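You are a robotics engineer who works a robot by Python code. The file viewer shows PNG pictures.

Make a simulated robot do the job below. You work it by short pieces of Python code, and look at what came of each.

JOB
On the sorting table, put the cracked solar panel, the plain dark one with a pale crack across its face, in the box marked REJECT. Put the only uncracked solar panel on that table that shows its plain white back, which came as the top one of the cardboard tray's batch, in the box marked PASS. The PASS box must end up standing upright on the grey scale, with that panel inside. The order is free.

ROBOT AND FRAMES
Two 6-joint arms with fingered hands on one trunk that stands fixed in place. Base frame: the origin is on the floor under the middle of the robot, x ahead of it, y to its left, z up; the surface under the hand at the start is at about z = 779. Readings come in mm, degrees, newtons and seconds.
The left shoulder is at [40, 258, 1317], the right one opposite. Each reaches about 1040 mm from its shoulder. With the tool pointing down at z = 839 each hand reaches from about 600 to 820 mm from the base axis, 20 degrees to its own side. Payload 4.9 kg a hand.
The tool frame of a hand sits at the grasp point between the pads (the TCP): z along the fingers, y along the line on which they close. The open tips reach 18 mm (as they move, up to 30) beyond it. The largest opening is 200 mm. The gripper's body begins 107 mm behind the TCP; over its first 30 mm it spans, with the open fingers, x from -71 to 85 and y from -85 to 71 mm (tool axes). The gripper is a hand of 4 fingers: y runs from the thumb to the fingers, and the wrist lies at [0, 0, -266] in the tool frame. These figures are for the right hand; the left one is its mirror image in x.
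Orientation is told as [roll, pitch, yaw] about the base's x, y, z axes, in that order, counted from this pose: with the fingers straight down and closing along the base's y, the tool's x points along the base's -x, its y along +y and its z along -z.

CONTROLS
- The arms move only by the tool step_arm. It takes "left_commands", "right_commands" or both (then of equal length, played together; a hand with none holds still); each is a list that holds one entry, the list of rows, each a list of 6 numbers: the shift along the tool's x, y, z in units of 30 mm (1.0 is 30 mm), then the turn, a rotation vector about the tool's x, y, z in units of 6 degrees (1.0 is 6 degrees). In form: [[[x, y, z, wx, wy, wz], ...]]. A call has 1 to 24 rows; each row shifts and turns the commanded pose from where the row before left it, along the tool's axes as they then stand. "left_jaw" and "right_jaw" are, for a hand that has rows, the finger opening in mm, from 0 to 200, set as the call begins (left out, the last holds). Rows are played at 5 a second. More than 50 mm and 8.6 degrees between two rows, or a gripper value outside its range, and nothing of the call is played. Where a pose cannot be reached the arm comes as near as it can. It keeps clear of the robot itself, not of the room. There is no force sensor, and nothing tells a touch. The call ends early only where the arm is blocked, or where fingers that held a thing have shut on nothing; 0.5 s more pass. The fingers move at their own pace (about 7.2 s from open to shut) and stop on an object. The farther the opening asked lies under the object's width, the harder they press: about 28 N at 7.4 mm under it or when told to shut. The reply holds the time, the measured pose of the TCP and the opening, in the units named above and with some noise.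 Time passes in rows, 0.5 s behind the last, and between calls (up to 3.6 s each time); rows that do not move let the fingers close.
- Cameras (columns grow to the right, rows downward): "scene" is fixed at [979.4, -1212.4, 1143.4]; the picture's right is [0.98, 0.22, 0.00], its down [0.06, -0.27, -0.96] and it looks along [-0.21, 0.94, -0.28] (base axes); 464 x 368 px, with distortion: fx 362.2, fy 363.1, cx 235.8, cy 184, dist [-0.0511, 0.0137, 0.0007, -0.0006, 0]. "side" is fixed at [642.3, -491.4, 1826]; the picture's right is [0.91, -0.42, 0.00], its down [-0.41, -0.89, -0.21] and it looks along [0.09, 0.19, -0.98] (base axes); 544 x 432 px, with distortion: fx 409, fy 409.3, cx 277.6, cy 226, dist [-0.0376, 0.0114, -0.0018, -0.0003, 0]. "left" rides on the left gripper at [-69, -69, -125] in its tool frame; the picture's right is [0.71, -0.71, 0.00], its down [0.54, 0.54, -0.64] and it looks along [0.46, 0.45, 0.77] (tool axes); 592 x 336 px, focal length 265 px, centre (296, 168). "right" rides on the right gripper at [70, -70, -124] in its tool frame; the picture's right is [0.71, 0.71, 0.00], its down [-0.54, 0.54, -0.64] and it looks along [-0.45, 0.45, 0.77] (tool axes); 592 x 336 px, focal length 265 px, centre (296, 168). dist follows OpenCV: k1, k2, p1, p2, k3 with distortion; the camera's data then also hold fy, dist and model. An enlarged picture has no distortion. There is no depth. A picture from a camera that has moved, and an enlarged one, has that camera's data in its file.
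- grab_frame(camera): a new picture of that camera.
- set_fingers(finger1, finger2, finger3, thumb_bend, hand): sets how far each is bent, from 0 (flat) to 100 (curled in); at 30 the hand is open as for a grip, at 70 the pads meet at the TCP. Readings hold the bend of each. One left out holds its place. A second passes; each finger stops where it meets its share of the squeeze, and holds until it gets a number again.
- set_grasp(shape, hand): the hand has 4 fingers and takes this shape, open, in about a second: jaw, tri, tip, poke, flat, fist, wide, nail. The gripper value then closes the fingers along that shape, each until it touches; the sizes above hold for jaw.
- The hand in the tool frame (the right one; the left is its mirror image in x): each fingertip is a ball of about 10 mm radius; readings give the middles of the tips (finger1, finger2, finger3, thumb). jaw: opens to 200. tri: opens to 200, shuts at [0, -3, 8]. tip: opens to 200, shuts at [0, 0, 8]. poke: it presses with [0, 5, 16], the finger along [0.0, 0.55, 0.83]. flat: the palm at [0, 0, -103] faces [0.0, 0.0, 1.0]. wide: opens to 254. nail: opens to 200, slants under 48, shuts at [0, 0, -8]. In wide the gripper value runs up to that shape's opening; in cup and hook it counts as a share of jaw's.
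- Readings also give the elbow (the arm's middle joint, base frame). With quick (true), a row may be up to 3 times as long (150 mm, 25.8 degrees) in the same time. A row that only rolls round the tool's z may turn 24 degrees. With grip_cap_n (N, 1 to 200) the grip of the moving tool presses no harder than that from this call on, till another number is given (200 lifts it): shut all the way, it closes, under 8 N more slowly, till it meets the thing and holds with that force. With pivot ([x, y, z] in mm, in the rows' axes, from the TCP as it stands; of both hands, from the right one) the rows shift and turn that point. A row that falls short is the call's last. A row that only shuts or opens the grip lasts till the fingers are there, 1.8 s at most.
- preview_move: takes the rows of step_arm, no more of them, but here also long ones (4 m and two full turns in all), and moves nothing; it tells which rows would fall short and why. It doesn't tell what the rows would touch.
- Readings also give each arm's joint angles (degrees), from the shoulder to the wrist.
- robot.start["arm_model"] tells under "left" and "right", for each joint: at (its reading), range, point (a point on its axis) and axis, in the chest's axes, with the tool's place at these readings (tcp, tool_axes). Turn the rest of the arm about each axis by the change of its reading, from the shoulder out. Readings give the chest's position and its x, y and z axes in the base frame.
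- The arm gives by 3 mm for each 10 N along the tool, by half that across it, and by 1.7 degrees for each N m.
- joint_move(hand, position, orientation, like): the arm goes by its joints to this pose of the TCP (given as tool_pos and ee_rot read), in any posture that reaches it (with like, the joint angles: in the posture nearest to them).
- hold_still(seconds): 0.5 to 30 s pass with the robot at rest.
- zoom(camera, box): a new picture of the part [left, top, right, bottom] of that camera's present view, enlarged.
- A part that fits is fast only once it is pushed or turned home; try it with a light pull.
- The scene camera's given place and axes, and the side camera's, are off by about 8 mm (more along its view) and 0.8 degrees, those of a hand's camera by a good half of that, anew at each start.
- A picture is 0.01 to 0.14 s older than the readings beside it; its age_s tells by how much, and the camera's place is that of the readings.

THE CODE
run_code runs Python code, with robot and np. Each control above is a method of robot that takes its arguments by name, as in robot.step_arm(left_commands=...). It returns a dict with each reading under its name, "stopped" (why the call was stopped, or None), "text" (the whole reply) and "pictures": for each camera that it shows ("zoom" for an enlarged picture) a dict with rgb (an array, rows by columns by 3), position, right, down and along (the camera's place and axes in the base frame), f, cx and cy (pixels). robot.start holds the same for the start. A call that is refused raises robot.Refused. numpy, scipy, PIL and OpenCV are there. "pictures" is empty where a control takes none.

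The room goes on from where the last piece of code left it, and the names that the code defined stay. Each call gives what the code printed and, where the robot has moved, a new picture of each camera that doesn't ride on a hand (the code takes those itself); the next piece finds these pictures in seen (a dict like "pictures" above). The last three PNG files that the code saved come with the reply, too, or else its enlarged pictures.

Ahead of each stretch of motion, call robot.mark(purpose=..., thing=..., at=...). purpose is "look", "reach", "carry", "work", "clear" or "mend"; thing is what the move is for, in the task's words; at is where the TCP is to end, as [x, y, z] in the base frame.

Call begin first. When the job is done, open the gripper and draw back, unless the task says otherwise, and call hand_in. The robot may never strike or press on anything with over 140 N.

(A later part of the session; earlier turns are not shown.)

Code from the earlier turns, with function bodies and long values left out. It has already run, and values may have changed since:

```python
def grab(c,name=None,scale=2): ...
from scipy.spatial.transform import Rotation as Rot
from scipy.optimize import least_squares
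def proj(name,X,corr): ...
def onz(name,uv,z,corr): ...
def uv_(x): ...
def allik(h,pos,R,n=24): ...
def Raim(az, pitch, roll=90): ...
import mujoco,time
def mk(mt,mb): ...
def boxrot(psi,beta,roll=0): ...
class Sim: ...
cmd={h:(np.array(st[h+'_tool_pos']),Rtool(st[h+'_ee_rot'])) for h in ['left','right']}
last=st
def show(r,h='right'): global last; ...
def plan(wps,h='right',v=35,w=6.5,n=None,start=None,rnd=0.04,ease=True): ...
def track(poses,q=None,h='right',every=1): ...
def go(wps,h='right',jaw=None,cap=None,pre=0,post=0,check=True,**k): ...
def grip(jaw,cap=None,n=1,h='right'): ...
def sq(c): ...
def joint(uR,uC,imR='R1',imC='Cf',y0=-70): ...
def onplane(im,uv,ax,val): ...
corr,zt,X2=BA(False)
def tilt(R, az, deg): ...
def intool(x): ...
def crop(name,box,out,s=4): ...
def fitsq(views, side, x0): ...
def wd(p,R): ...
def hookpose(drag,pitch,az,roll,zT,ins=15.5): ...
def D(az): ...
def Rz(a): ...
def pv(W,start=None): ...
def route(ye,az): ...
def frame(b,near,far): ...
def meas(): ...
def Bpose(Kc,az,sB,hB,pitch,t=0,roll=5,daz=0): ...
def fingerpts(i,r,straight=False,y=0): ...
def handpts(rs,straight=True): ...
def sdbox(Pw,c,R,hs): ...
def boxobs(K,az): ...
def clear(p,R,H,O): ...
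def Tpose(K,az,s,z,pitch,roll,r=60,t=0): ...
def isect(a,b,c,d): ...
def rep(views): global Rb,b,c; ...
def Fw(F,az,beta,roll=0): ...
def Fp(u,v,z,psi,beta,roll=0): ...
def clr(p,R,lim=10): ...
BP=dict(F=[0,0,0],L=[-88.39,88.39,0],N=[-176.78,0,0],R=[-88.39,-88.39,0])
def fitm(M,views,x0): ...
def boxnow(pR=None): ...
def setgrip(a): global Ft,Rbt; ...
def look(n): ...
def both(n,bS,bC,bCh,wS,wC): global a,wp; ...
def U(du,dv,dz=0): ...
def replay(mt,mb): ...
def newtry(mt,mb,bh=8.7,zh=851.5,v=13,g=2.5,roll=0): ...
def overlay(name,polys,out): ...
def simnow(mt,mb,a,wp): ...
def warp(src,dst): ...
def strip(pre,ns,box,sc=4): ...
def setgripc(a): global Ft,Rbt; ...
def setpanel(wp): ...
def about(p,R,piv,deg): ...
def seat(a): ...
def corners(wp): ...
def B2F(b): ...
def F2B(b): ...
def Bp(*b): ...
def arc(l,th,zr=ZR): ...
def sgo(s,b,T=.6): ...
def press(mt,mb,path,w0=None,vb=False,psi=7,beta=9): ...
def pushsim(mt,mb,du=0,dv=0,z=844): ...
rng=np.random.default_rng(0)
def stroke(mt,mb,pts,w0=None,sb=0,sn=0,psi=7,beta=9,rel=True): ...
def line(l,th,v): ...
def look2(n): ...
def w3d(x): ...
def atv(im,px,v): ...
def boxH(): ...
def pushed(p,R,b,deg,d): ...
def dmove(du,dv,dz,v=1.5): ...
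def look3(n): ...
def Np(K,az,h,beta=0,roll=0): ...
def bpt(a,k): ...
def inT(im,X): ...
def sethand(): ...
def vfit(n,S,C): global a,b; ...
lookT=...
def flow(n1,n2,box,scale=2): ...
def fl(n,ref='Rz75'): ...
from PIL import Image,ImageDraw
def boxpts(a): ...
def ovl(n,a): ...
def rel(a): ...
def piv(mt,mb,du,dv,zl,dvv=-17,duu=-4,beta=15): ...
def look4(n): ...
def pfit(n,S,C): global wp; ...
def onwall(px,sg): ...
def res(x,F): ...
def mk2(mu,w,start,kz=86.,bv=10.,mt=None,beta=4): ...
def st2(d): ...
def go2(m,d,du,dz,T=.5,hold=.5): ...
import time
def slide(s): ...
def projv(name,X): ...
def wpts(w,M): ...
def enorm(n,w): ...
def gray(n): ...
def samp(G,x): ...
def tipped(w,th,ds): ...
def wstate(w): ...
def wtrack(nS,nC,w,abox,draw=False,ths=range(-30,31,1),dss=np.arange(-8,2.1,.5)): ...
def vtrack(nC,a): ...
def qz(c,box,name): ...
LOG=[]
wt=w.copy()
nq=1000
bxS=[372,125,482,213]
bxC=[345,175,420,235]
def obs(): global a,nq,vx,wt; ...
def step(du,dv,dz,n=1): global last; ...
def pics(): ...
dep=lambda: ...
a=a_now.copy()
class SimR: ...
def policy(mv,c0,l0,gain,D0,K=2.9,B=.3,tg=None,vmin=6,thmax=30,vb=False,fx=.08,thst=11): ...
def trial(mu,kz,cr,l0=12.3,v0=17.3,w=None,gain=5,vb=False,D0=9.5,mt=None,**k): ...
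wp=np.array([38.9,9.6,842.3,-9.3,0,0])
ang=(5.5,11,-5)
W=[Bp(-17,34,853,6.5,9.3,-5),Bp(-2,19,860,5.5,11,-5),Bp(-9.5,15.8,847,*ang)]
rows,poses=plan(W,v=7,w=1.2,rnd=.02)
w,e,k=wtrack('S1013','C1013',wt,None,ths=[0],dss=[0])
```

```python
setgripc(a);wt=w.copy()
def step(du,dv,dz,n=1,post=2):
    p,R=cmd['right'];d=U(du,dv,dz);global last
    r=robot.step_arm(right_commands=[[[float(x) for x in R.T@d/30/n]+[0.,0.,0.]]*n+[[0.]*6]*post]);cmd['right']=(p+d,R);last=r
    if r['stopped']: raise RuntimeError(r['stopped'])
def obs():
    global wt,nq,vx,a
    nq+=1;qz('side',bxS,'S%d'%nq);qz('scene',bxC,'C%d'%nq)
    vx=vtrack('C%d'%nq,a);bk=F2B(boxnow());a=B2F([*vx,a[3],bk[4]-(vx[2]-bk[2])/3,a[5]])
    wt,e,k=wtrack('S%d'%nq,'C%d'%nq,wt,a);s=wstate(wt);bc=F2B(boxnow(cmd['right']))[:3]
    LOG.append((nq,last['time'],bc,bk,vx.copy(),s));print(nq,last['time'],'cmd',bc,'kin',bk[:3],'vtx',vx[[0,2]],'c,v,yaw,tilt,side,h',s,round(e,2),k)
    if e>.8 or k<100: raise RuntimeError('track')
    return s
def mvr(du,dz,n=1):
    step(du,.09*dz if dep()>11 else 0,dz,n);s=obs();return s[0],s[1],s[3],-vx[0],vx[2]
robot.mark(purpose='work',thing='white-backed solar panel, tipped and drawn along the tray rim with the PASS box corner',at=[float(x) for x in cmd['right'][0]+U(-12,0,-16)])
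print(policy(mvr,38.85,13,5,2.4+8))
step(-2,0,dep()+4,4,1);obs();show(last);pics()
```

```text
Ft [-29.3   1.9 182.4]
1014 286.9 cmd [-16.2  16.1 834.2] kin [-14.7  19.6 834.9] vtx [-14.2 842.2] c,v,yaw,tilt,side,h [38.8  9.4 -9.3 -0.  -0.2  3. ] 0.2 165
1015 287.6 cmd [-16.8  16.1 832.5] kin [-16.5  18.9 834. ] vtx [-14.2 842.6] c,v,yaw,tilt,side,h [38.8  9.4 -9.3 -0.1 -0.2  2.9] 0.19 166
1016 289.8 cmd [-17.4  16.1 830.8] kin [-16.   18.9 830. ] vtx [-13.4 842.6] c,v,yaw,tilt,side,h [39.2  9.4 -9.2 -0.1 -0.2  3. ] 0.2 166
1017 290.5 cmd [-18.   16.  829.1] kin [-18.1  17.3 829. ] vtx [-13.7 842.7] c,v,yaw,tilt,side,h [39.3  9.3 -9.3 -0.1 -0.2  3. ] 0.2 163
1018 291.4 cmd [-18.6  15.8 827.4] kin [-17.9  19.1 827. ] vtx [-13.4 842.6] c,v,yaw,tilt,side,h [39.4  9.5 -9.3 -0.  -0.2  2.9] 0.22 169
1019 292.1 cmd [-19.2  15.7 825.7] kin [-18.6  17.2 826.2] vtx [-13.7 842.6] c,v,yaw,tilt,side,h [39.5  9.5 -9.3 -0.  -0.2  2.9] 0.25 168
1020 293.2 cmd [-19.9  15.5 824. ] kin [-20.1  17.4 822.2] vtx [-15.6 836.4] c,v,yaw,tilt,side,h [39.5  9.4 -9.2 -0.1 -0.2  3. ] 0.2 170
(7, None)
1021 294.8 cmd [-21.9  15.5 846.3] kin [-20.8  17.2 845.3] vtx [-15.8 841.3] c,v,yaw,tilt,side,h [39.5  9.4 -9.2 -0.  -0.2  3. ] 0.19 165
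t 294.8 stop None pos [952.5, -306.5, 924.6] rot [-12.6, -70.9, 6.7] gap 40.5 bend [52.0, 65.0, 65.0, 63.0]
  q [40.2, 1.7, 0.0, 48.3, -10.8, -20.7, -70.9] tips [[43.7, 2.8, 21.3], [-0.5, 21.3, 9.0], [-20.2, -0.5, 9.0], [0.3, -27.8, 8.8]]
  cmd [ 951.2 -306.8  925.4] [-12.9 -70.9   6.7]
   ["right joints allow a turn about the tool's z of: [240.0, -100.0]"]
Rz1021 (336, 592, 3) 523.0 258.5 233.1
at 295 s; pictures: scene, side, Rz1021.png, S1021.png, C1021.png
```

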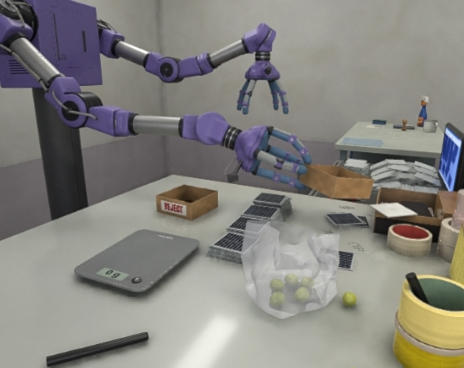

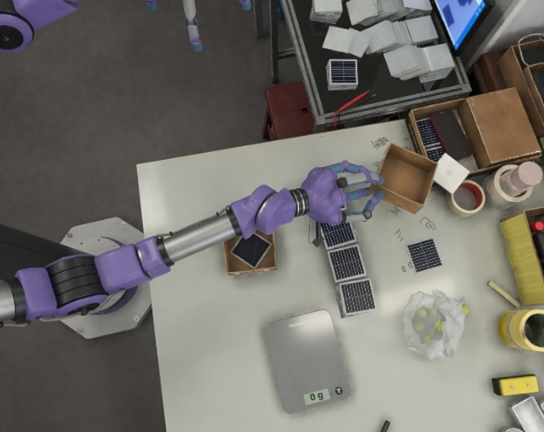

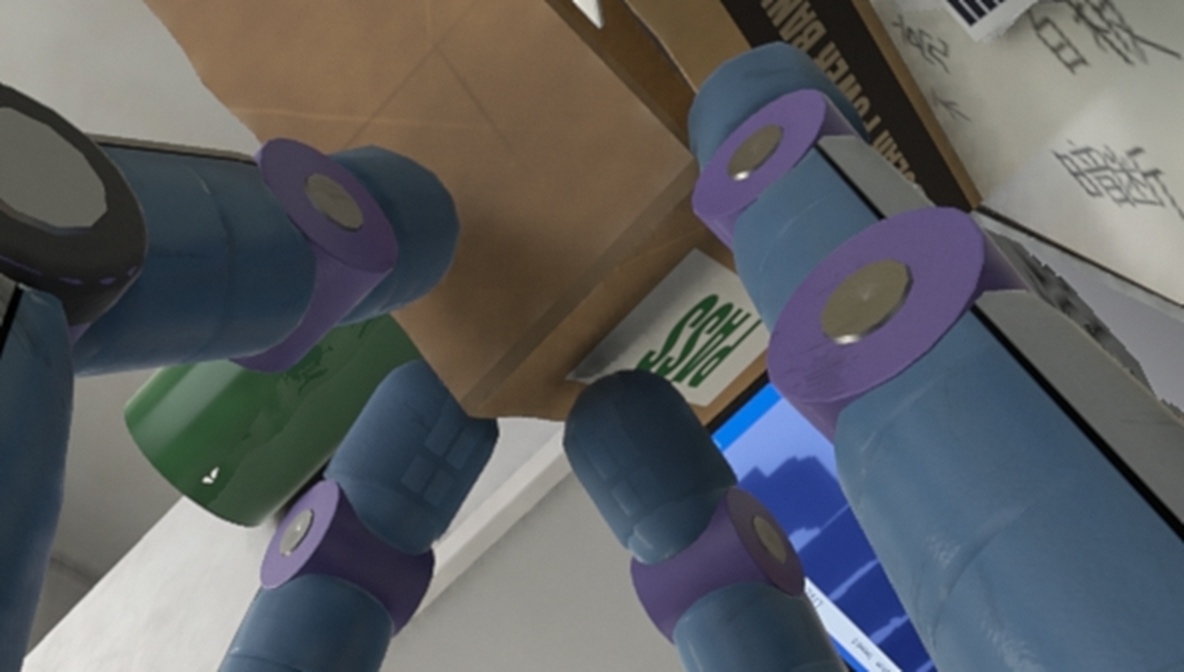

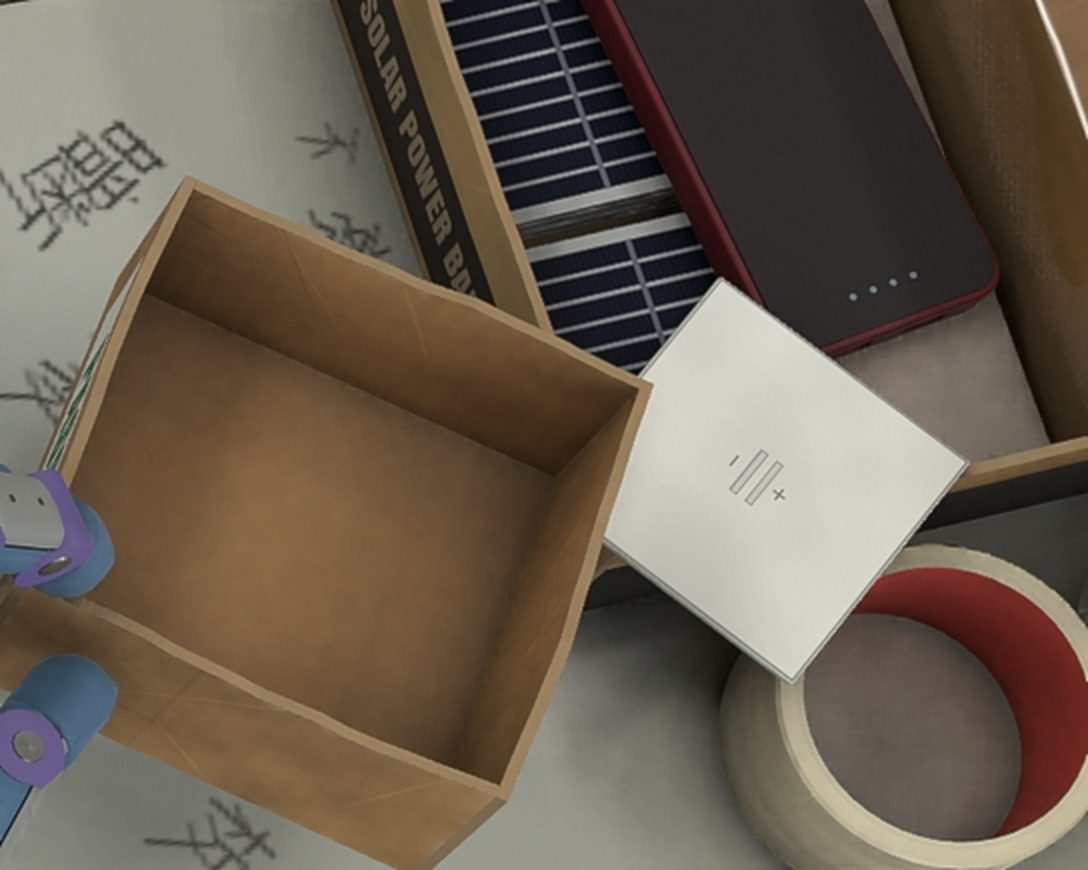

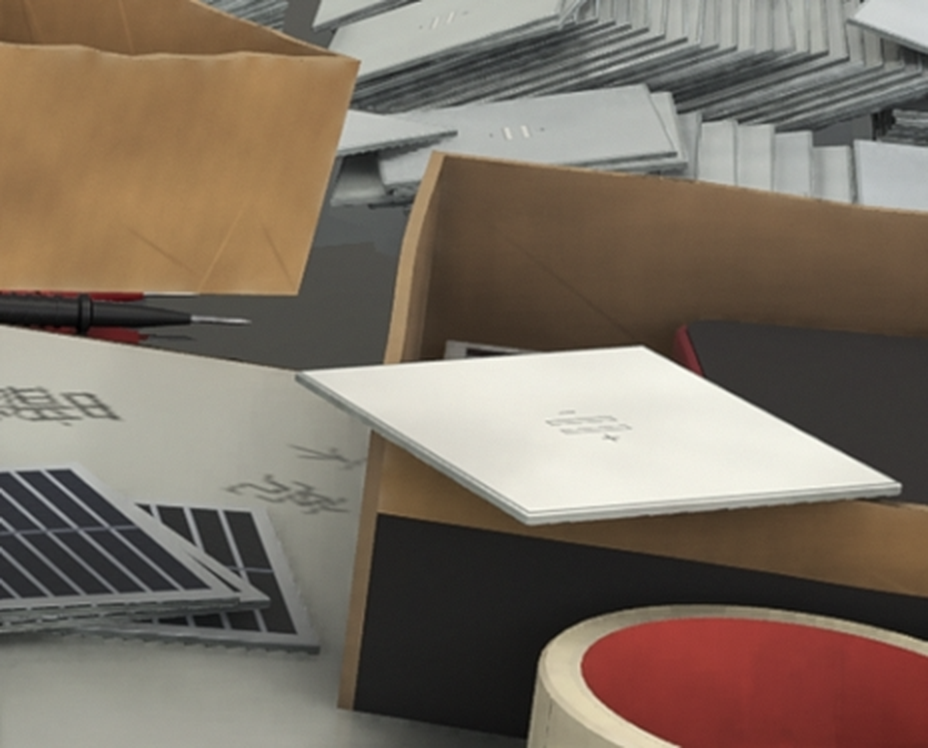

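```python
vfit(1021,[(654,385),(189,176),(508,800)],[(362,60),(298,295)]);rel(a);print('kin',F2B(boxnow()))
HL={73:(117,650),74:(192,510),75:(166,530),76:(160,535),77:(157,538),78:(157,538),81:(192,628),82:(192,628),84:(192,628),85:(161,568),86:(158,578),87:(149,567),88:(142,563),89:(203,428),1001:(193,434),1013:(183,444),90:(207,482),1021:(210,476)}
GC={73:(30,592),74:(99,460),75:(66,470),76:(63,477),77:(60,482),78:(60,482),81:(118,590),82:(118,590),85:(78,503),86:(76,510),87:(65,505),88:(63,503),89:(124,378),1001:(115,380),1013:(106,385),90:(122,420),1021:(124,415)}
MC={73:(527,618),74:(612,465),75:(600,490),76:(594,495),77:(589,497),79:(565,617),85:(562,516),86:(573,531),87:(569,533),88:(552,528)}
for nm,D_ in (('hl',HL),('mon',MC)):
    r=least_squares(lambda X:np.concatenate([proj('Rz%d'%n,X,corr)-q for n,q in D_.items()]),[1400,-300,1100]);print(nm,r.x)
    print({n:tuple(np.round(e).astype(int).tolist()) for n,e in zip(D_,r.fun.reshape(-1,2))})
grab('right','Rfull')
```

```text
box [-10.4  21.8 908.7   5.9   8.5  -5.7] 1.6 vertex [-17.2  16.1 859.4] [-17.1  16.1 859.5]
[array([  7.7,   4.8, -57.7]), array([  3.5,  22. , -11.6]), array([ 6.9, -0.3,  7.2]), array([  3. , -27. , -13.6])] side gaps [np.float64(3.0993628435254816), np.float64(6.967973532978807)]
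N,Nb in tool [array([-11.9,  -0.4,   3.5]), array([37.3, -1.8, 12.3])] yaw,-rho,roll [  0.2 -10.2  -1.6]
kin [-20.8  17.2 845.3   5.7  12.8  -4.9]
hl [1590.  -201.2 1222.5]
{73: (3, 2), 74: (0, 2), 75: (-5, 4), 76: (-1, 4), 77: (-3, 4), 78: (-4, 4), 81: (5, 0), 82: (5, 1), 84: (5, 1), 85: (-3, -6), 86: (1, -6), 87: (1, -3), 88: (1, -5), 89: (-2, -2), 1001: (-1, -2), 1013: (-2, -3), 90: (0, 2), 1021: (2, 2)}
mon [1436.   -30.3  975.7]
{73: (-2, 0), 74: (0, 2), 75: (0, -1), 76: (2, -1), 77: (1, 1), 79: (-1, 0), 85: (-1, 1), 86: (1, -3), 87: (0, 1), 88: (0, 2)}
at 295 s; pictures: Rfull.png
```

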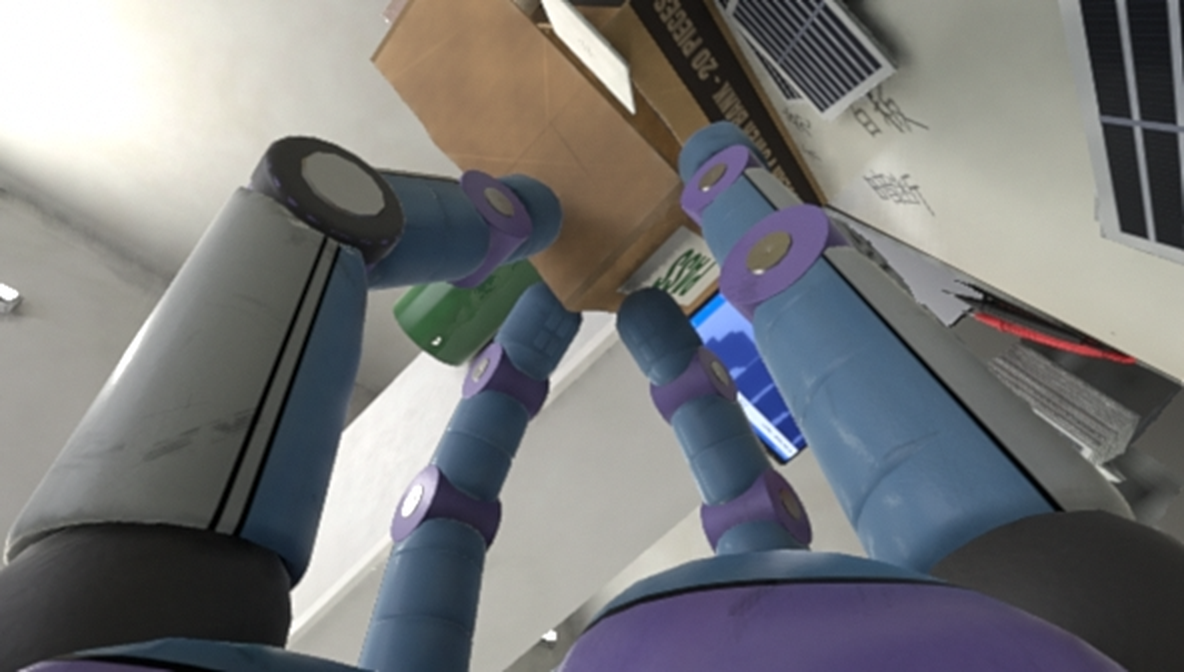

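```python
ns=[84,86,87,88,89,1001,1013,90,1021]
for n1,n2 in zip(ns,ns[1:]):
    o=[]
    for nm,bx in [('label',(650,285,720,345)),('N',(452,385,495,418)),('x',(385,8,500,110)),('Nb',(640,120,690,200)),('f3',(268,498,340,575)),('f3tip',(405,420,490,500)),('f1',(720,105,800,195)),('f1tip',(715,35,830,85))]:
        try: f,c=flow('Rz%d'%n1,'Rz%d'%n2,bx);o.append('%s %s'%(nm,f))
        except Exception: o.append(nm+' -')
    print(n1,n2,*o)
M_=Image.new('RGB',(1500,940))
for i,n in enumerate([88,89,1001,1013,90,1021]):
    im=Image.open('Rz%d.png'%n).crop((330,0,830,470));d=ImageDraw.Draw(im);d.text((4,4),str(n))
    for q in [(470,404),(698,176),(562,361),(440,25)]: d.ellipse([q[0]-332,q[1]-2,q[0]-328,q[1]+2],fill='red')
    M_.paste(im,(500*(i%3),470*(i//3)))
M_.save('seq.png')
```

```text
84 86 label - N [-4.  -2.6] x [-2.2 -1.8] Nb [0.2 9.6] f3 [-2.9  0.9] f3tip [-3.4 -0.6] f1 [ 1.4 -0. ] f1tip [19.2 20.6]
86 87 label [3.5 3.5] N [-1.9 -2.4] x [ 3.9 -0.5] Nb [-0.1  0.1] f3 [-0.1 -0.6] f3tip [-1.   0.2] f1 [0.9 0.4] f1tip [2.4 3.1]
87 88 label [-1.4  0.6] N [-0.3  1.3] x [-1.  1.] Nb [-0.9 -0.6] f3 [0.9 1.1] f3tip [-0.2  0.5] f1 [-0.3  0.1] f1tip [-7.  -1.9]
88 89 label [1.7 3.1] N [-0.8 -0.1] x [1.9 0.6] Nb [-0.8 -0.4] f3 [ 27.9 -56.5] f3tip [-1.1  0.5] f1 [-0.5  0.4] f1tip [5.1 0.8]
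89 1001 label [-0.1  0.3] N [4.  3.1] x [-1.   0.6] Nb [ -2.4 -12.4] f3 [ 2.4 -0.7] f3tip [ 3.1 -0.4] f1 [-2.2  1.1] f1tip [-45.7  -2.7]
1001 1013 label [-6.4 16.9] N [-2.7 -6.3] x [8.2 4.2] Nb [-5.5 -9.1] f3 [-0.2  0.8] f3tip [ 0.2 -0.3] f1 [ 0.4 -0.6] f1tip [ 6.  -0.9]
1013 90 label [2.4 1.3] N [0.  0.4] x [ 2.5 -0.5] Nb [1.  2.7] f3 [-11.9  21.4] f3tip [-0.3  0.3] f1 [ 0.3 -0.3] f1tip [-4.4 -0.2]
90 1021 label [-8.4  9. ] N [-0.  16.7] x [-13.4  15.9] Nb [-8.4  1.5] f3 [-0.3 -1.1] f3tip [-1.8  0.8] f1 [ 1.1 -1.1] f1tip [-6.5 -5.1]
at 295 s; pictures: seq.png
```

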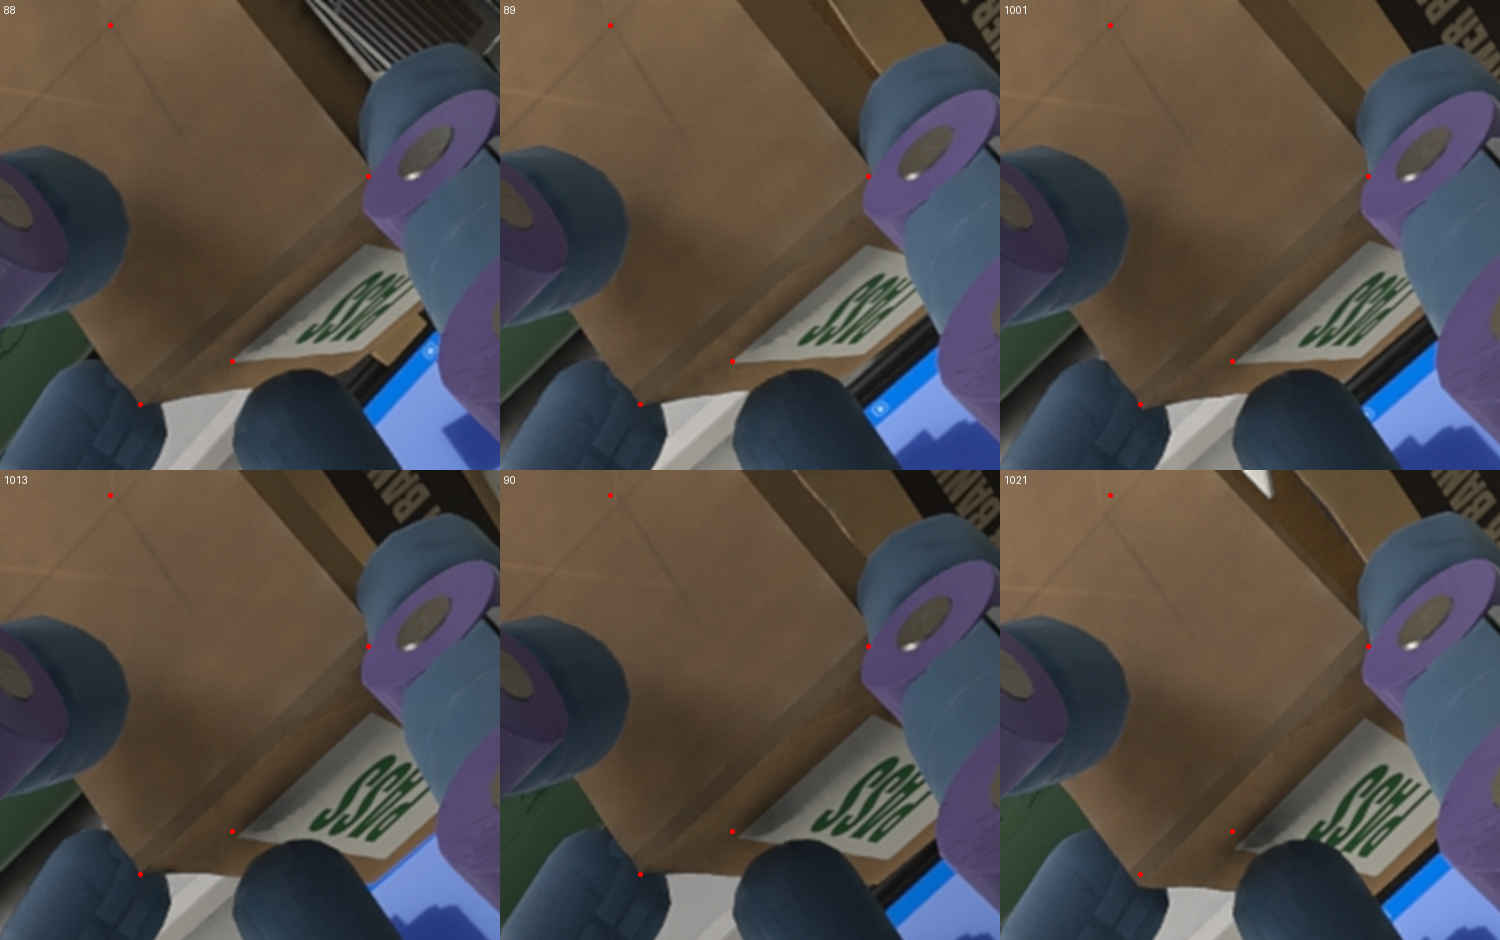

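```python
def sq(p1,p2,side):
    p1,p2=np.array(p1),np.array(p2);d=(p2-p1)/np.linalg.norm(p2-p1);c=(p1+p2)/2+side*39.65*np.array([d[1],-d[0]]);return c,np.degrees(np.arctan2(d[1],d[0]))
PILE=[sq((-23.1,103.1),(-6.6,24.7),1),(np.array([-59.8,63.3]),np.degrees(np.arctan2(-44,85.7))+45),sq((-65.5,104.7),(-22.7,35.1),1)];print(PILE)
tp=uv_(onz('S88',(945,600),826,corr));print('tape',tp)
def mk3(mu,mt,mtab,w,start,beta=10,psi=5,kz=86.,pile=True):
    q=np.roll((Rot.from_euler('z',w[3]+45,degrees=True)).as_quat(),1);hw=.0625
    Rb=Rot.from_euler('ZY',[psi,beta],degrees=True);piv=np.array(start)/1e3+Rb.apply([-.170,0,.025]);qb=np.roll(Rb.as_quat(),1)
    walls=''.join(f'<geom type="box" size="{sx} {sy} .0235" pos="{px} {py} .0015" friction="{mu}" mass=".0065" contype="4" conaffinity="0"/>' for sx,sy,px,py in [(hw,.0015,0,.061),(hw,.0015,0,-.061),(.0015,hw,.061,0),(.0015,hw,-.061,0)])
    pl=''.join(f'<body pos="{c[0]/1e3} {c[1]/1e3} {.7795+.0022*i}" euler="0 0 {y}">{"<freejoint/>" if pile==2 else ""}<geom type="box" size=".03965 .03965 .0011" mass=".0255" friction="{mu}"/></body>' for i,(c,y) in enumerate(PILE))
    xml=f'''<mujoco><option timestep="0.0005" cone="elliptic" impratio="20" integrator="implicitfast"/><default><geom solref="0.003 1" solimp="0.98 0.995 0.0005" condim="3"/></default><worldbody>
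<geom type="plane" size="1 1 .1" pos="0 0 0.7784" friction="{mtab}"/><geom type="cylinder" size=".043 .024" pos="{tp[0]/1e3} {tp[1]/1e3} .8024" friction="{mt}"/>
<geom type="box" size=".0025 .09 .031" pos=".0025 .09 .8092" friction="{mt}"/><geom type="box" size=".13 .0025 .031" pos=".135 .0025 .8092" friction="{mt}"/><geom type="box" size=".13 .085 .02" pos=".135 .09 .7984" friction="{mt}"/>
<body pos="{w[0]/1e3} {w[1]/1e3} .8413" quat="{q[0]} {q[1]} {q[2]} {q[3]}"><freejoint/><geom type="box" size=".03965 .03965 .0011" mass=".0255" friction="0.01" contype="1" conaffinity="5"/></body>
<body gravcomp="1" pos="{piv[0]} {piv[1]} {piv[2]}"><joint type="slide" axis="1 0 0" stiffness="3000" damping="40"/><joint type="slide" axis="0 1 0" stiffness="3000" damping="40"/><joint type="slide" axis="0 0 1" stiffness="30000" damping="200"/><inertial pos="0 0 0" mass=".3" diaginertia=".001 .001 .001"/>
<body gravcomp="1" quat="{qb[0]} {qb[1]} {qb[2]} {qb[3]}"><joint axis="0 1 0" stiffness="{kz*.029}" damping=".04"/><joint axis="0 0 1" damping=".2"/><site name="vx" pos=".170 0 -.025"/><body gravcomp="1" pos=".0816 0 0" euler="0 0 45">{walls}<geom type="box" size="{hw} {hw} .0015" pos="0 0 -.0235" friction="{mu}" mass=".018" contype="4" conaffinity="0"/></body></body></body>{pl}
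</worldbody></mujoco>'''
    m=mujoco.MjModel.from_xml_string(xml);return m,mujoco.MjData(m)
def play(m,d,rows,tau=3.,T=1.2,vb=False):
    Pp=np.vstack([[0,0,0],np.cumsum(rows,0)])/1e3;x=np.zeros(3);y=np.zeros(3);mx=0;vmax=0
    for i in range(int((len(rows)*.2+T)*200)):
        t=i*.005/.2;g=np.array([np.interp(t,range(len(Pp)),Pp[:,j]) for j in range(3)]);x+=(g-x)*.005/.05;y+=(x-y)*.005/.05;m.qpos_spring[7:10]=y
        m.qpos_spring[10]+=(d.qpos[10]-m.qpos_spring[10])*.005/tau;mujoco.mj_step(m,d,10);s=st2(d);mx=max(mx,s[3]);vmax=max(vmax,-d.qvel[2])
        if vb and i%10==0: print(round(i*.005,2),s[:5],round(d.qpos[2]*1e3),d.site_xpos[0]*1e3)
    return np.array([*s[:3],d.qpos[2]*1e3,mx,vmax])
wp=np.array([39.5,9.6,842.3,-9.3,0,0]);t0=time.time()
print('short strokes')
for mu in (.2,.3,.45):
    o=[]
    for D_ in np.arange(10,19,1.):
        m,d=mk3(mu,mu,.35,wp,[-12,17,842.4]);r=play(m,d,[(-.18*D_,0,-D_/2)]*2+[(-4,0,1.5),(-2,0,8),(0,0,10)]);o.append((D_,round(r[0]),round(r[1]),round(r[4])))
    print(mu,[tuple(map(int,x)) for x in o])
print('launch')
for nm,rows in [('slow',[(-2,0,-6)]*2+[(-5,0,-5)]*6),('mid',[(-4,0,-12)]+[(-15,0,-12)]*3),('fast',[(-10,0,-28),(-40,0,-15)])]:
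    o=[]
    for mu,mt,mb in [(.2,.2,.25),(.25,.25,.5),(.3,.3,.35),(.4,.4,.4),(.45,.6,.5),(.4,.8,.8)]:
        m,d=mk3(mu,mt,mb,wp,[-11.5,17,842.4]);r=play(m,d,rows+[(-10,0,30),(-20,0,40)]);o.append(tuple(np.round(r[:5]).astype(int).tolist()))
    print(nm,o)
print(time.time()-t0)
```

```text
[(array([-53.7,  55.7]), np.float64(-78.11502515524437)), (array([-59.8,  63.3]), np.float64(17.823178698101557)), (array([-77.9,  49.1]), np.float64(-58.41087356438246))]
tape [ 72.7 -56.4 826. ]
short strokes
0.2 [(10, 40, 10, 1), (11, 39, 10, 6), (12, 38, 10, 11), (13, 37, 10, 15), (14, 35, 10, 18), (15, 34, 10, 21), (16, 33, 11, 23), (17, 33, 11, 24), (18, 32, 11, 26)]
0.3 [(10, 40, 10, 1), (11, 39, 10, 5), (12, 39, 10, 10), (13, 38, 10, 14), (14, 37, 10, 18), (15, 36, 10, 20), (16, 35, 9, 23), (17, 35, 9, 24), (18, 35, 9, 25)]
0.45 [(10, 40, 10, 0), (11, 40, 10, 4), (12, 39, 10, 9), (13, 38, 10, 13), (14, 38, 9, 17), (15, 37, 9, 20), (16, 37, 9, 22), (17, 37, 8, 23), (18, 37, 8, 24)]
launch
slow [(35, 10, -13, 841, 20), (35, 10, -12, 841, 19), (36, 10, -11, 841, 19), (37, 9, -10, 841, 18), (37, 9, -10, 841, 18), (38, 10, -9, 841, 18)]
mid [(37, 10, -9, 841, 10), (38, 10, -9, 841, 10), (38, 10, -9, 841, 10), (39, 10, -9, 841, 10), (39, 10, -9, 841, 10), (40, 10, -9, 841, 10)]
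fast [(10, 12, -27, 841, 36), (15, 10, -19, 841, 36), (17, 9, -16, 841, 36), (22, 9, -13, 841, 34), (24, 9, -10, 841, 33), (25, 10, -9, 841, 34)]
6.337833404541016
at 295 s; pictures: none, as the robot has not moved
```

```python
m,d=mk3(.25,.25,.35,wp,[-12,17,842.4]);print(play(m,d,[(-.18*17,0,-17/2)]*2+[(-4,0,1.5),(-2,0,8),(0,0,10)],vb=True,T=0))
def rnd_case(r):
    mu=r.uniform(.17,.5);mt=mu*(1 if r.random()<.6 else r.uniform(1,1.6));return dict(mu=mu,mt=mt,kz=r.uniform(50,110),tau=r.uniform(1.5,5),e=r.normal(size=3)*[.7,1,.6])
def batch(rows,w,start,n=40,seed=0,beta=10):
    r=np.random.default_rng(seed);o=[]
    for _ in range(n):
        c=rnd_case(r);m,d=mk3(c['mu'],c['mt'],.35,w,np.array([start[0],start[1],843.9])+c['e'],kz=c['kz'],beta=beta);o.append([*play(m,d,rows,tau=c['tau'],T=.6),c['mt']])
    return np.array(o)
def summ(o,w):
    on=o[:,3]>839;g=w[0]-o[on,0];f=o[~on]
    return 'fell %d/%d gain %s minv %.0f yaw %.0f tilt %s %s'%((~on).sum(),len(o),np.percentile(g,[10,50,90,100]).round(0) if len(g) else '-',o[on,1].min() if len(g) else 0,np.median(o[:,2]),np.percentile(o[:,4],[10,50,90]).round(0),[tuple(np.round(x[[0,1,3]]).astype(int).tolist()) for x in f[:4]])
t0=time.time()
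for l0 in (10.5,12):
  for D_ in (16,20,24,28):
    for nm,rows in [('2+drag',[(-.18*D_,0,-D_/2)]*2+[(-4,0,1.5),(-2,0,D_/2),(0,0,D_/2)]),('2',[(-.18*D_,0,-D_/2)]*2+[(-3,0,D_/2),(0,0,D_/2+3)]),('1+drag',[(-.36*D_,0,-D_),(-5,0,1.5),(-2,0,D_)]),('1',[(-.36*D_,0,-D_),(-3,0,D_+3)])]:
        print(l0,D_,nm,summ(batch(rows,wp,(-l0+.5,16.7),30),wp))
print(time.time()-t0)
```

```text
0.0 [39.5  9.6 -9.3 -0.  -0. ] 841 [-12.   17.  842.4]
0.05 [39.5  9.6 -9.3  0.  -0. ] 841 [-12.   17.  842.4]
0.1 [39.5  9.6 -9.3  0.  -0. ] 841 [-12.   17.  842.4]
0.15 [39.5  9.6 -9.3  0.  -0. ] 841 [-12.   17.  842.4]
0.2 [39.5  9.6 -9.3  0.  -0. ] 841 [-12.1  17.  842.4]
0.25 [39.5  9.6 -9.3  0.  -0. ] 841 [-12.2  17.  842.4]
0.3 [39.5  9.6 -9.3  0.  -0. ] 841 [-12.3  17.  842.4]
0.35 [39.5  9.6 -9.3  1.2 -0. ] 842 [-12.6  17.  842.1]
0.4 [39.1  9.6 -9.4  7.2 -0. ] 846 [-13.2  17.  840.8]
0.45 [36.9  9.6 -9.9 19.6  0. ] 854 [-14.4  16.9 837.4]
0.5 [ 33.1   9.7 -10.6  23.    0. ] 855 [-18.2  16.6 826.7]
0.55 [ 33.6  10.  -15.    1.9   0.2] 842 [-18.8  16.6 827.2]
0.6 [ 33.7  10.  -15.4  -0.    0. ] 841 [-19.8  16.6 827.2]
0.65 [ 33.7  10.  -15.4  -0.    0. ] 841 [-20.8  16.6 827.6]
0.7 [ 33.7  10.  -15.4  -0.    0. ] 841 [-21.6  16.6 828.7]
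0.75 [ 33.7  10.  -15.4  -0.    0. ] 841 [-22.2  16.6 830.3]
0.8 [ 33.7  10.  -15.4  -0.    0. ] 841 [-22.7  16.6 832.1]
0.85 [ 33.7  10.  -15.4  -0.    0. ] 841 [-23.2  16.6 834.1]
0.9 [ 33.7  10.  -15.4  -0.    0. ] 841 [-23.5  16.6 836.3]
0.95 [ 33.7  10.  -15.4  -0.    0. ] 841 [-23.7  16.6 838.6]
[ 33.7  10.  -15.4 841.3  24.4   0.4]
10.5 16 2+drag fell 0/30 gain [-0.  2.  6.  9.] minv 7 yaw -10 tilt [ 0. 19. 27.] []
10.5 16 2 fell 0/30 gain [0. 0. 3. 4.] minv 8 yaw -9 tilt [ 0.  9. 22.] []
10.5 16 1+drag fell 0/30 gain [-0.  2.  5.  7.] minv 8 yaw -9 tilt [ 0. 15. 24.] []
10.5 16 1 fell 0/30 gain [-0.  0.  0.  1.] minv 10 yaw -9 tilt [0. 0. 9.] []
10.5 20 2+drag fell 1/30 gain [ 0.  4. 13. 20.] minv -2 yaw -13 tilt [12. 28. 41.] [(-48, 12, 785)]
10.5 20 2 fell 1/30 gain [-0.  3. 12. 19.] minv 2 yaw -12 tilt [ 5. 28. 39.] [(-76, 8, 786)]
10.5 20 1+drag fell 1/30 gain [-0.  4. 11. 20.] minv 2 yaw -11 tilt [ 9. 24. 37.] [(-87, 5, 786)]
10.5 20 1 fell 0/30 gain [0. 2. 4. 9.] minv 8 yaw -9 tilt [ 0. 14. 24.] []
10.5 24 2+drag fell 7/30 gain [ 3.  6. 13. 22.] minv -7 yaw -17 tilt [21. 37. 52.] [(-25, -6, 811), (-27, 0, 813), (-25, -8, 811), (-41, 5, 785)]
10.5 24 2 fell 7/30 gain [ 2.  5. 11. 30.] minv 1 yaw -17 tilt [19. 34. 50.] [(-50, 4, 785), (-63, -21, 784), (20, -10, 838), (-94, 6, 786)]
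10.5 24 1+drag fell 7/30 gain [ 1.  6. 16. 18.] minv 1 yaw -16 tilt [17. 33. 50.] [(-43, 1, 784), (-28, 1, 812), (-3, -25, 816), (-67, -6, 785)]
10.5 24 1 fell 1/30 gain [ 0.  5. 16. 31.] minv 8 yaw -10 tilt [ 7. 25. 37.] [(-61, 9, 786)]
10.5 28 2+drag fell 12/30 gain [ 3.  7. 14. 18.] minv -1 yaw -26 tilt [25. 44. 60.] [(-12, -7, 815), (-13, -11, 814), (-13, 8, 825), (-33, -24, 781)]
10.5 28 2 fell 10/30 gain [ 3.  8. 13. 26.] minv -3 yaw -23 tilt [24. 43. 56.] [(-16, -12, 812), (-44, 2, 784), (-34, -27, 781), (-3, -23, 817)]
10.5 28 1+drag fell 13/30 gain [ 4.  7. 12. 22.] minv -1 yaw -17 tilt [23. 41. 71.] [(-23, -29, 818), (-12, -5, 816), (-36, -2, 813), (-44, 0, 784)]
10.5 28 1 fell 7/30 gain [ 1.  7. 29. 37.] minv 6 yaw -11 tilt [15. 31. 55.] [(-35, -20, 782), (-23, -29, 818), (-59, 9, 785), (-99, 8, 786)]
12 16 2+drag fell 0/30 gain [-0.  2.  5.  6.] minv 8 yaw -9 tilt [ 0. 12. 24.] []
12 16 2 fell 0/30 gain [-0.  0.  4.  5.] minv 8 yaw -9 tilt [ 0.  9. 22.] []
12 16 1+drag fell 0/30 gain [-0.  0.  3.  6.] minv 9 yaw -9 tilt [ 0.  9. 19.] []
12 16 1 fell 0/30 gain [-0.  0.  1.  2.] minv 10 yaw -9 tilt [ 0.  2. 11.] []
12 20 2+drag fell 0/30 gain [-0.  3.  8. 11.] minv 6 yaw -11 tilt [ 6. 22. 33.] []
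12 20 2 fell 0/30 gain [-0.  2.  8. 10.] minv 6 yaw -10 tilt [ 5. 19. 32.] []
12 20 1+drag fell 0/30 gain [-0.  3.  9. 11.] minv 6 yaw -10 tilt [ 4. 17. 29.] []
12 20 1 fell 0/30 gain [-0.  1.  4.  8.] minv 8 yaw -9 tilt [ 1.  9. 22.] []
12 24 2+drag fell 0/30 gain [ 0.  4.  9. 16.] minv 3 yaw -13 tilt [ 8. 26. 36.] []
12 24 2 fell 0/30 gain [ 0.  4.  9. 15.] minv 4 yaw -12 tilt [ 8. 25. 36.] []
12 24 1+drag fell 1/30 gain [ 0.  5. 12. 21.] minv 4 yaw -12 tilt [ 7. 24. 37.] [(-55, -5, 784)]
12 24 1 fell 0/30 gain [-0.  4.  9. 25.] minv 6 yaw -10 tilt [ 5. 18. 30.] []
12 28 2+drag fell 0/30 gain [ 0.  4. 12. 18.] minv -4 yaw -14 tilt [10. 27. 38.] []
12 28 2 fell 0/30 gain [ 0.  4. 12. 18.] minv 1 yaw -14 tilt [10. 27. 38.] []
12 28 1+drag fell 4/30 gain [ 0.  6. 11. 16.] minv 3 yaw -13 tilt [10. 27. 50.] [(-45, -8, 784), (-37, -21, 783), (-49, -1, 784), (-51, -9, 784)]
12 28 1 fell 2/30 gain [ 0.  5. 12. 33.] minv 6 yaw -11 tilt [ 7. 24. 38.] [(-78, 8, 786), (-46, 1, 784)]
74.04335498809814
at 295 s; pictures: none, as the robot has not moved
```

```python
setgripc(a);setpanel(wp);sethand()
W=[Bp(-42,6,855,5,12,-4.5),Bp(-66,-22,818,4.5,17,-2.5),Bp(-72,-32,792,4.5,20,-1.2),Bp(-72,-32,777.5,4.5,20,-1.2)]
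rows,poses=plan(W,v=9,w=1.3,rnd=.02);cl=[clr(p,R,8) for p,R in poses];print(cl)
if min(v for c in cl for k,v in {**c,'x':9}.items() if k[0] in 'sxq')>2:
    robot.mark(purpose="mend",thing="PASS box, line the pinch up on its wall",at=[float(x) for x in W[-1][0]])
    go(W,v=9,w=1.3,rnd=.02);print(F2B(boxnow()))
    lookT(91)
```

```text
Ft [-42.7   1.6 178.9]
[{}, {}, {}, {}, {}, {}, {}, {}, {}, {}, {}, {}, {'q/box': 5.2, 'tab/box': 2.5}, {'q/box': 4.1, 's2/f1': 5.0, 'tab/box': -0.9}]
t 298.0 stop None pos [907.5, -343.8, 877.9] rot [0.2, -60.0, -8.0] gap 40.5 bend [52.0, 65.0, 65.0, 63.0]
  q [35.1, 5.0, 0.0, 56.4, 5.5, -37.0, -71.1] tips [[43.7, 2.8, 21.3], [-0.5, 21.3, 9.0], [-20.2, -0.5, 9.0], [0.3, -27.8, 8.8]]
  cmd [ 904.7 -343.6  877.4] [  0.2 -59.9  -7.8]
   ["right joints allow a turn about the tool's z of: [240.0, -100.0]"]
[-68.9 -32.  778.4   4.4  19.9  -1.2]
Rz91 (336, 592, 3) 523.0 258.5 233.1
S91 (435, 544, 3) 1998.6 -334.7 384.0
C91 (374, 464, 3) 1384.0 -92.7 75.3
at 298 s; pictures: scene, side, Rz91.png, S91.png, C91.png
```

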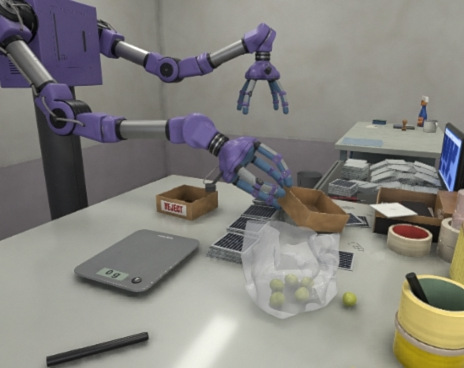

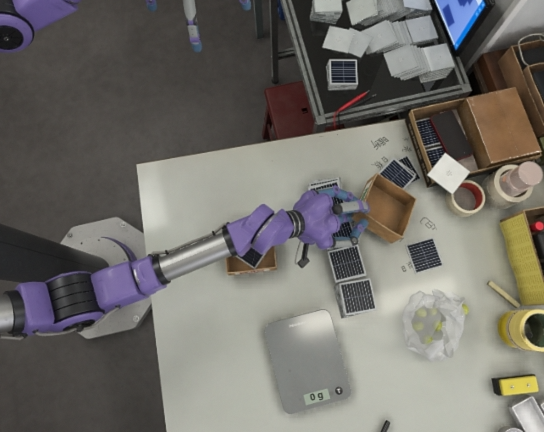

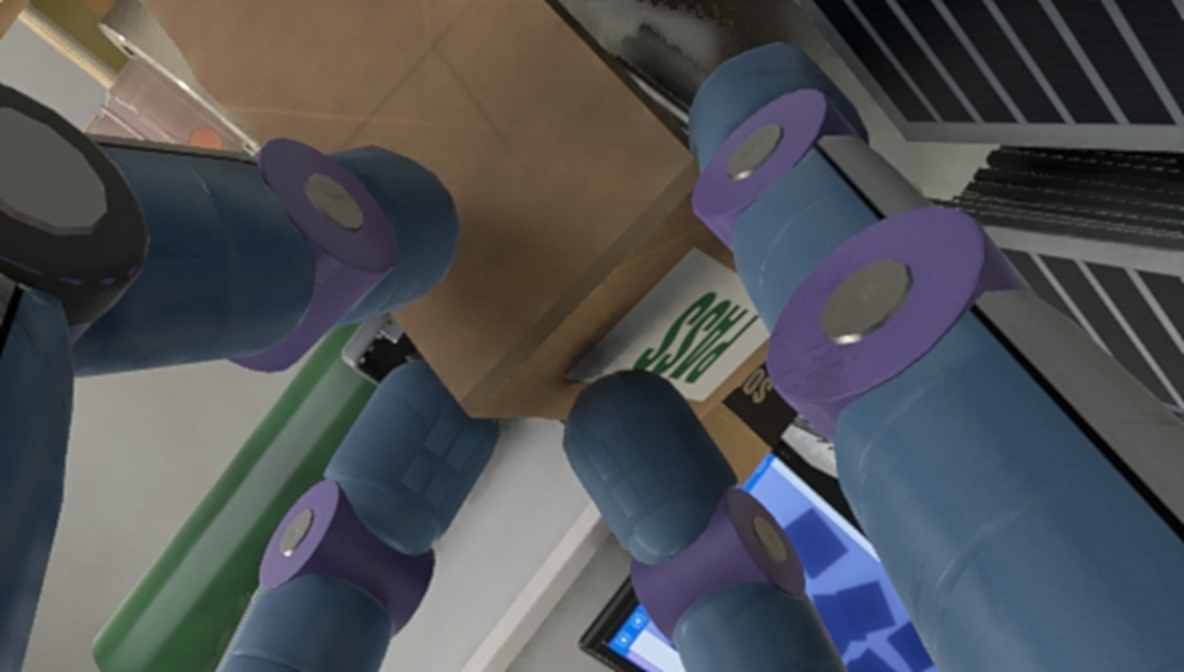

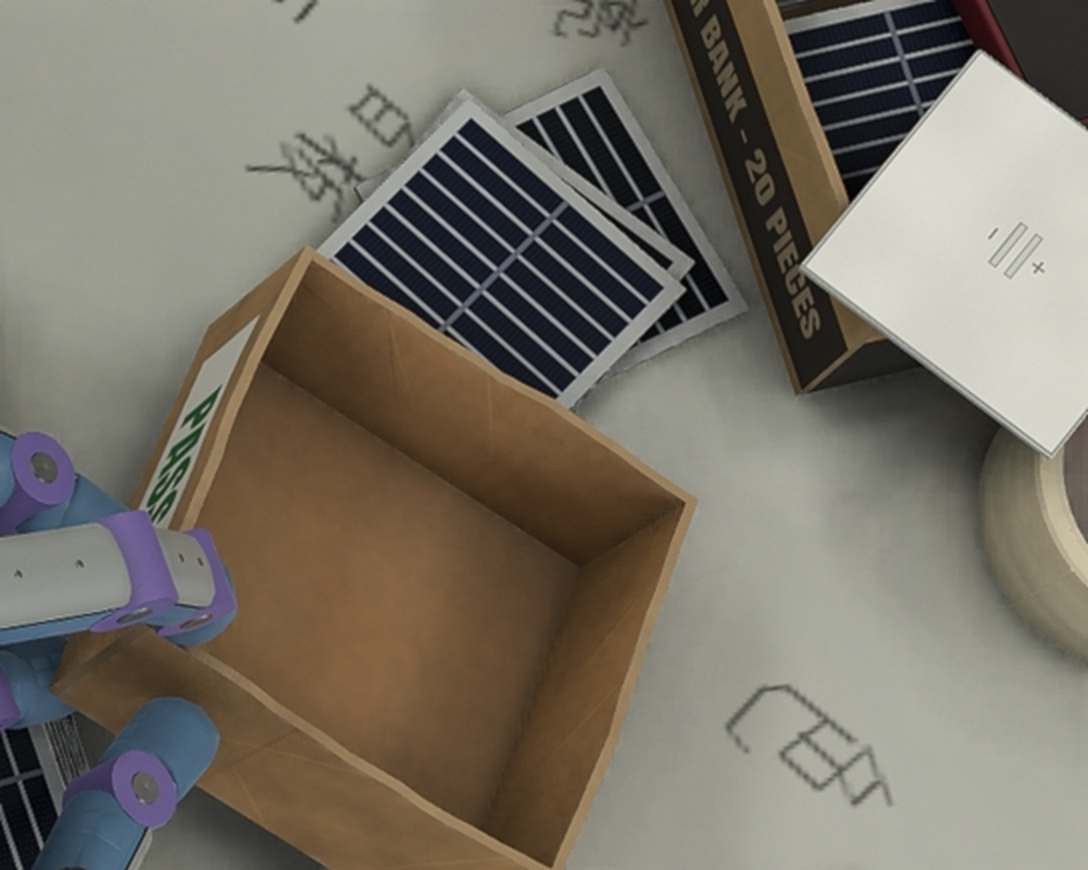

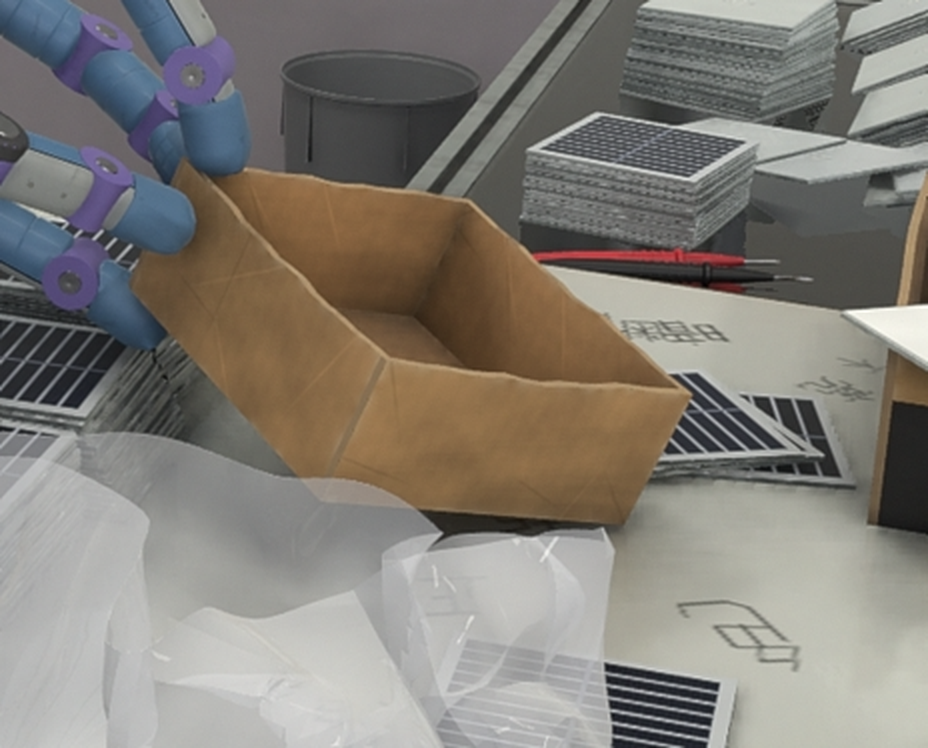

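```python
a,e=fitm(BP,{'S91':dict(F=(698,501),L=(306,246),Lb=(210,327),Nb=(52,691)),'C91':dict(F=(692,393),L=(468,199),R=(386,358),N=(184,157),Fb=(623,525),Nb=(130,285))},boxnow());print(a,e,F2B(a));seat(a);rel(a)
if F2B(a)[2]<781.5:
    show(robot.set_fingers(thumb_bend=66.0,hand='right'))
    show(robot.set_fingers(finger3=60.8,finger2=66.3,hand='right'));show(robot.hold_still(seconds=.5))
    lookT(92)
```

```text
[-53.8 -32.4 825.6   3.6  20.   -1.4] 5.1 [-70.8 -34.7 778.6   3.6  20.   -1.4]
[array([  8.4,   4.5, -57. ]), array([  3.9,  21.9, -10.9]), array([ 7.4, -0.4,  8. ]), array([  3.8, -27.2, -12.8])] side gaps [np.float64(2.6856294651886348), np.float64(6.57521754148647)]
N,Nb in tool [array([-11.1,  -0.3,   3.1]), array([38.2, -1.5, 11.8])] yaw,-rho,roll [ -0.2 -10.   -1.3]
t 298.9 stop None pos [907.5, -344.0, 878.3] rot [0.2, -60.0, -8.0] gap 36.6 bend [52.0, 65.0, 65.0, 66.0]
  q [35.1, 5.0, 0.0, 56.4, 5.5, -37.0, -71.1] tips [[43.7, 2.8, 21.3], [-0.5, 21.3, 9.0], [-20.2, -0.5, 9.0], [-0.2, -20.3, 8.1]]
  cmd [ 904.7 -343.6  877.4] [  0.2 -59.9  -7.8]
t 299.8 stop None pos [907.5, -343.9, 878.4] rot [0.2, -60.0, -8.0] gap 33.3 bend [53.0, 66.0, 61.0, 66.0]
  q [35.1, 5.0, 0.0, 56.4, 5.5, -37.0, -71.1] tips [[41.9, 2.7, 20.8], [0.4, 19.0, 9.2], [-31.3, -0.4, 8.6], [-0.2, -20.3, 8.1]]
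  cmd [ 904.7 -343.6  877.4] [  0.2 -59.9  -7.8]
t 300.4 stop None pos [907.4, -343.9, 878.3] rot [0.2, -60.0, -8.0] gap 33.4 bend [53.0, 66.0, 60.0, 66.0]
  q [35.1, 5.0, 0.0, 56.4, 5.5, -37.0, -71.1] tips [[41.9, 2.7, 20.8], [0.4, 19.0, 9.2], [-32.7, 0.2, 8.1], [-0.2, -20.3, 8.1]]
  cmd [ 904.7 -343.6  877.4] [  0.2 -59.9  -7.8]
Rz92 (336, 592, 3) 523.0 258.5 233.1
S92 (435, 544, 3) 1998.6 -334.7 384.0
C92 (374, 464, 3) 1384.0 -92.7 75.3
at 300 s; pictures: scene, side, Rz92.png, S92.png, C92.png
```

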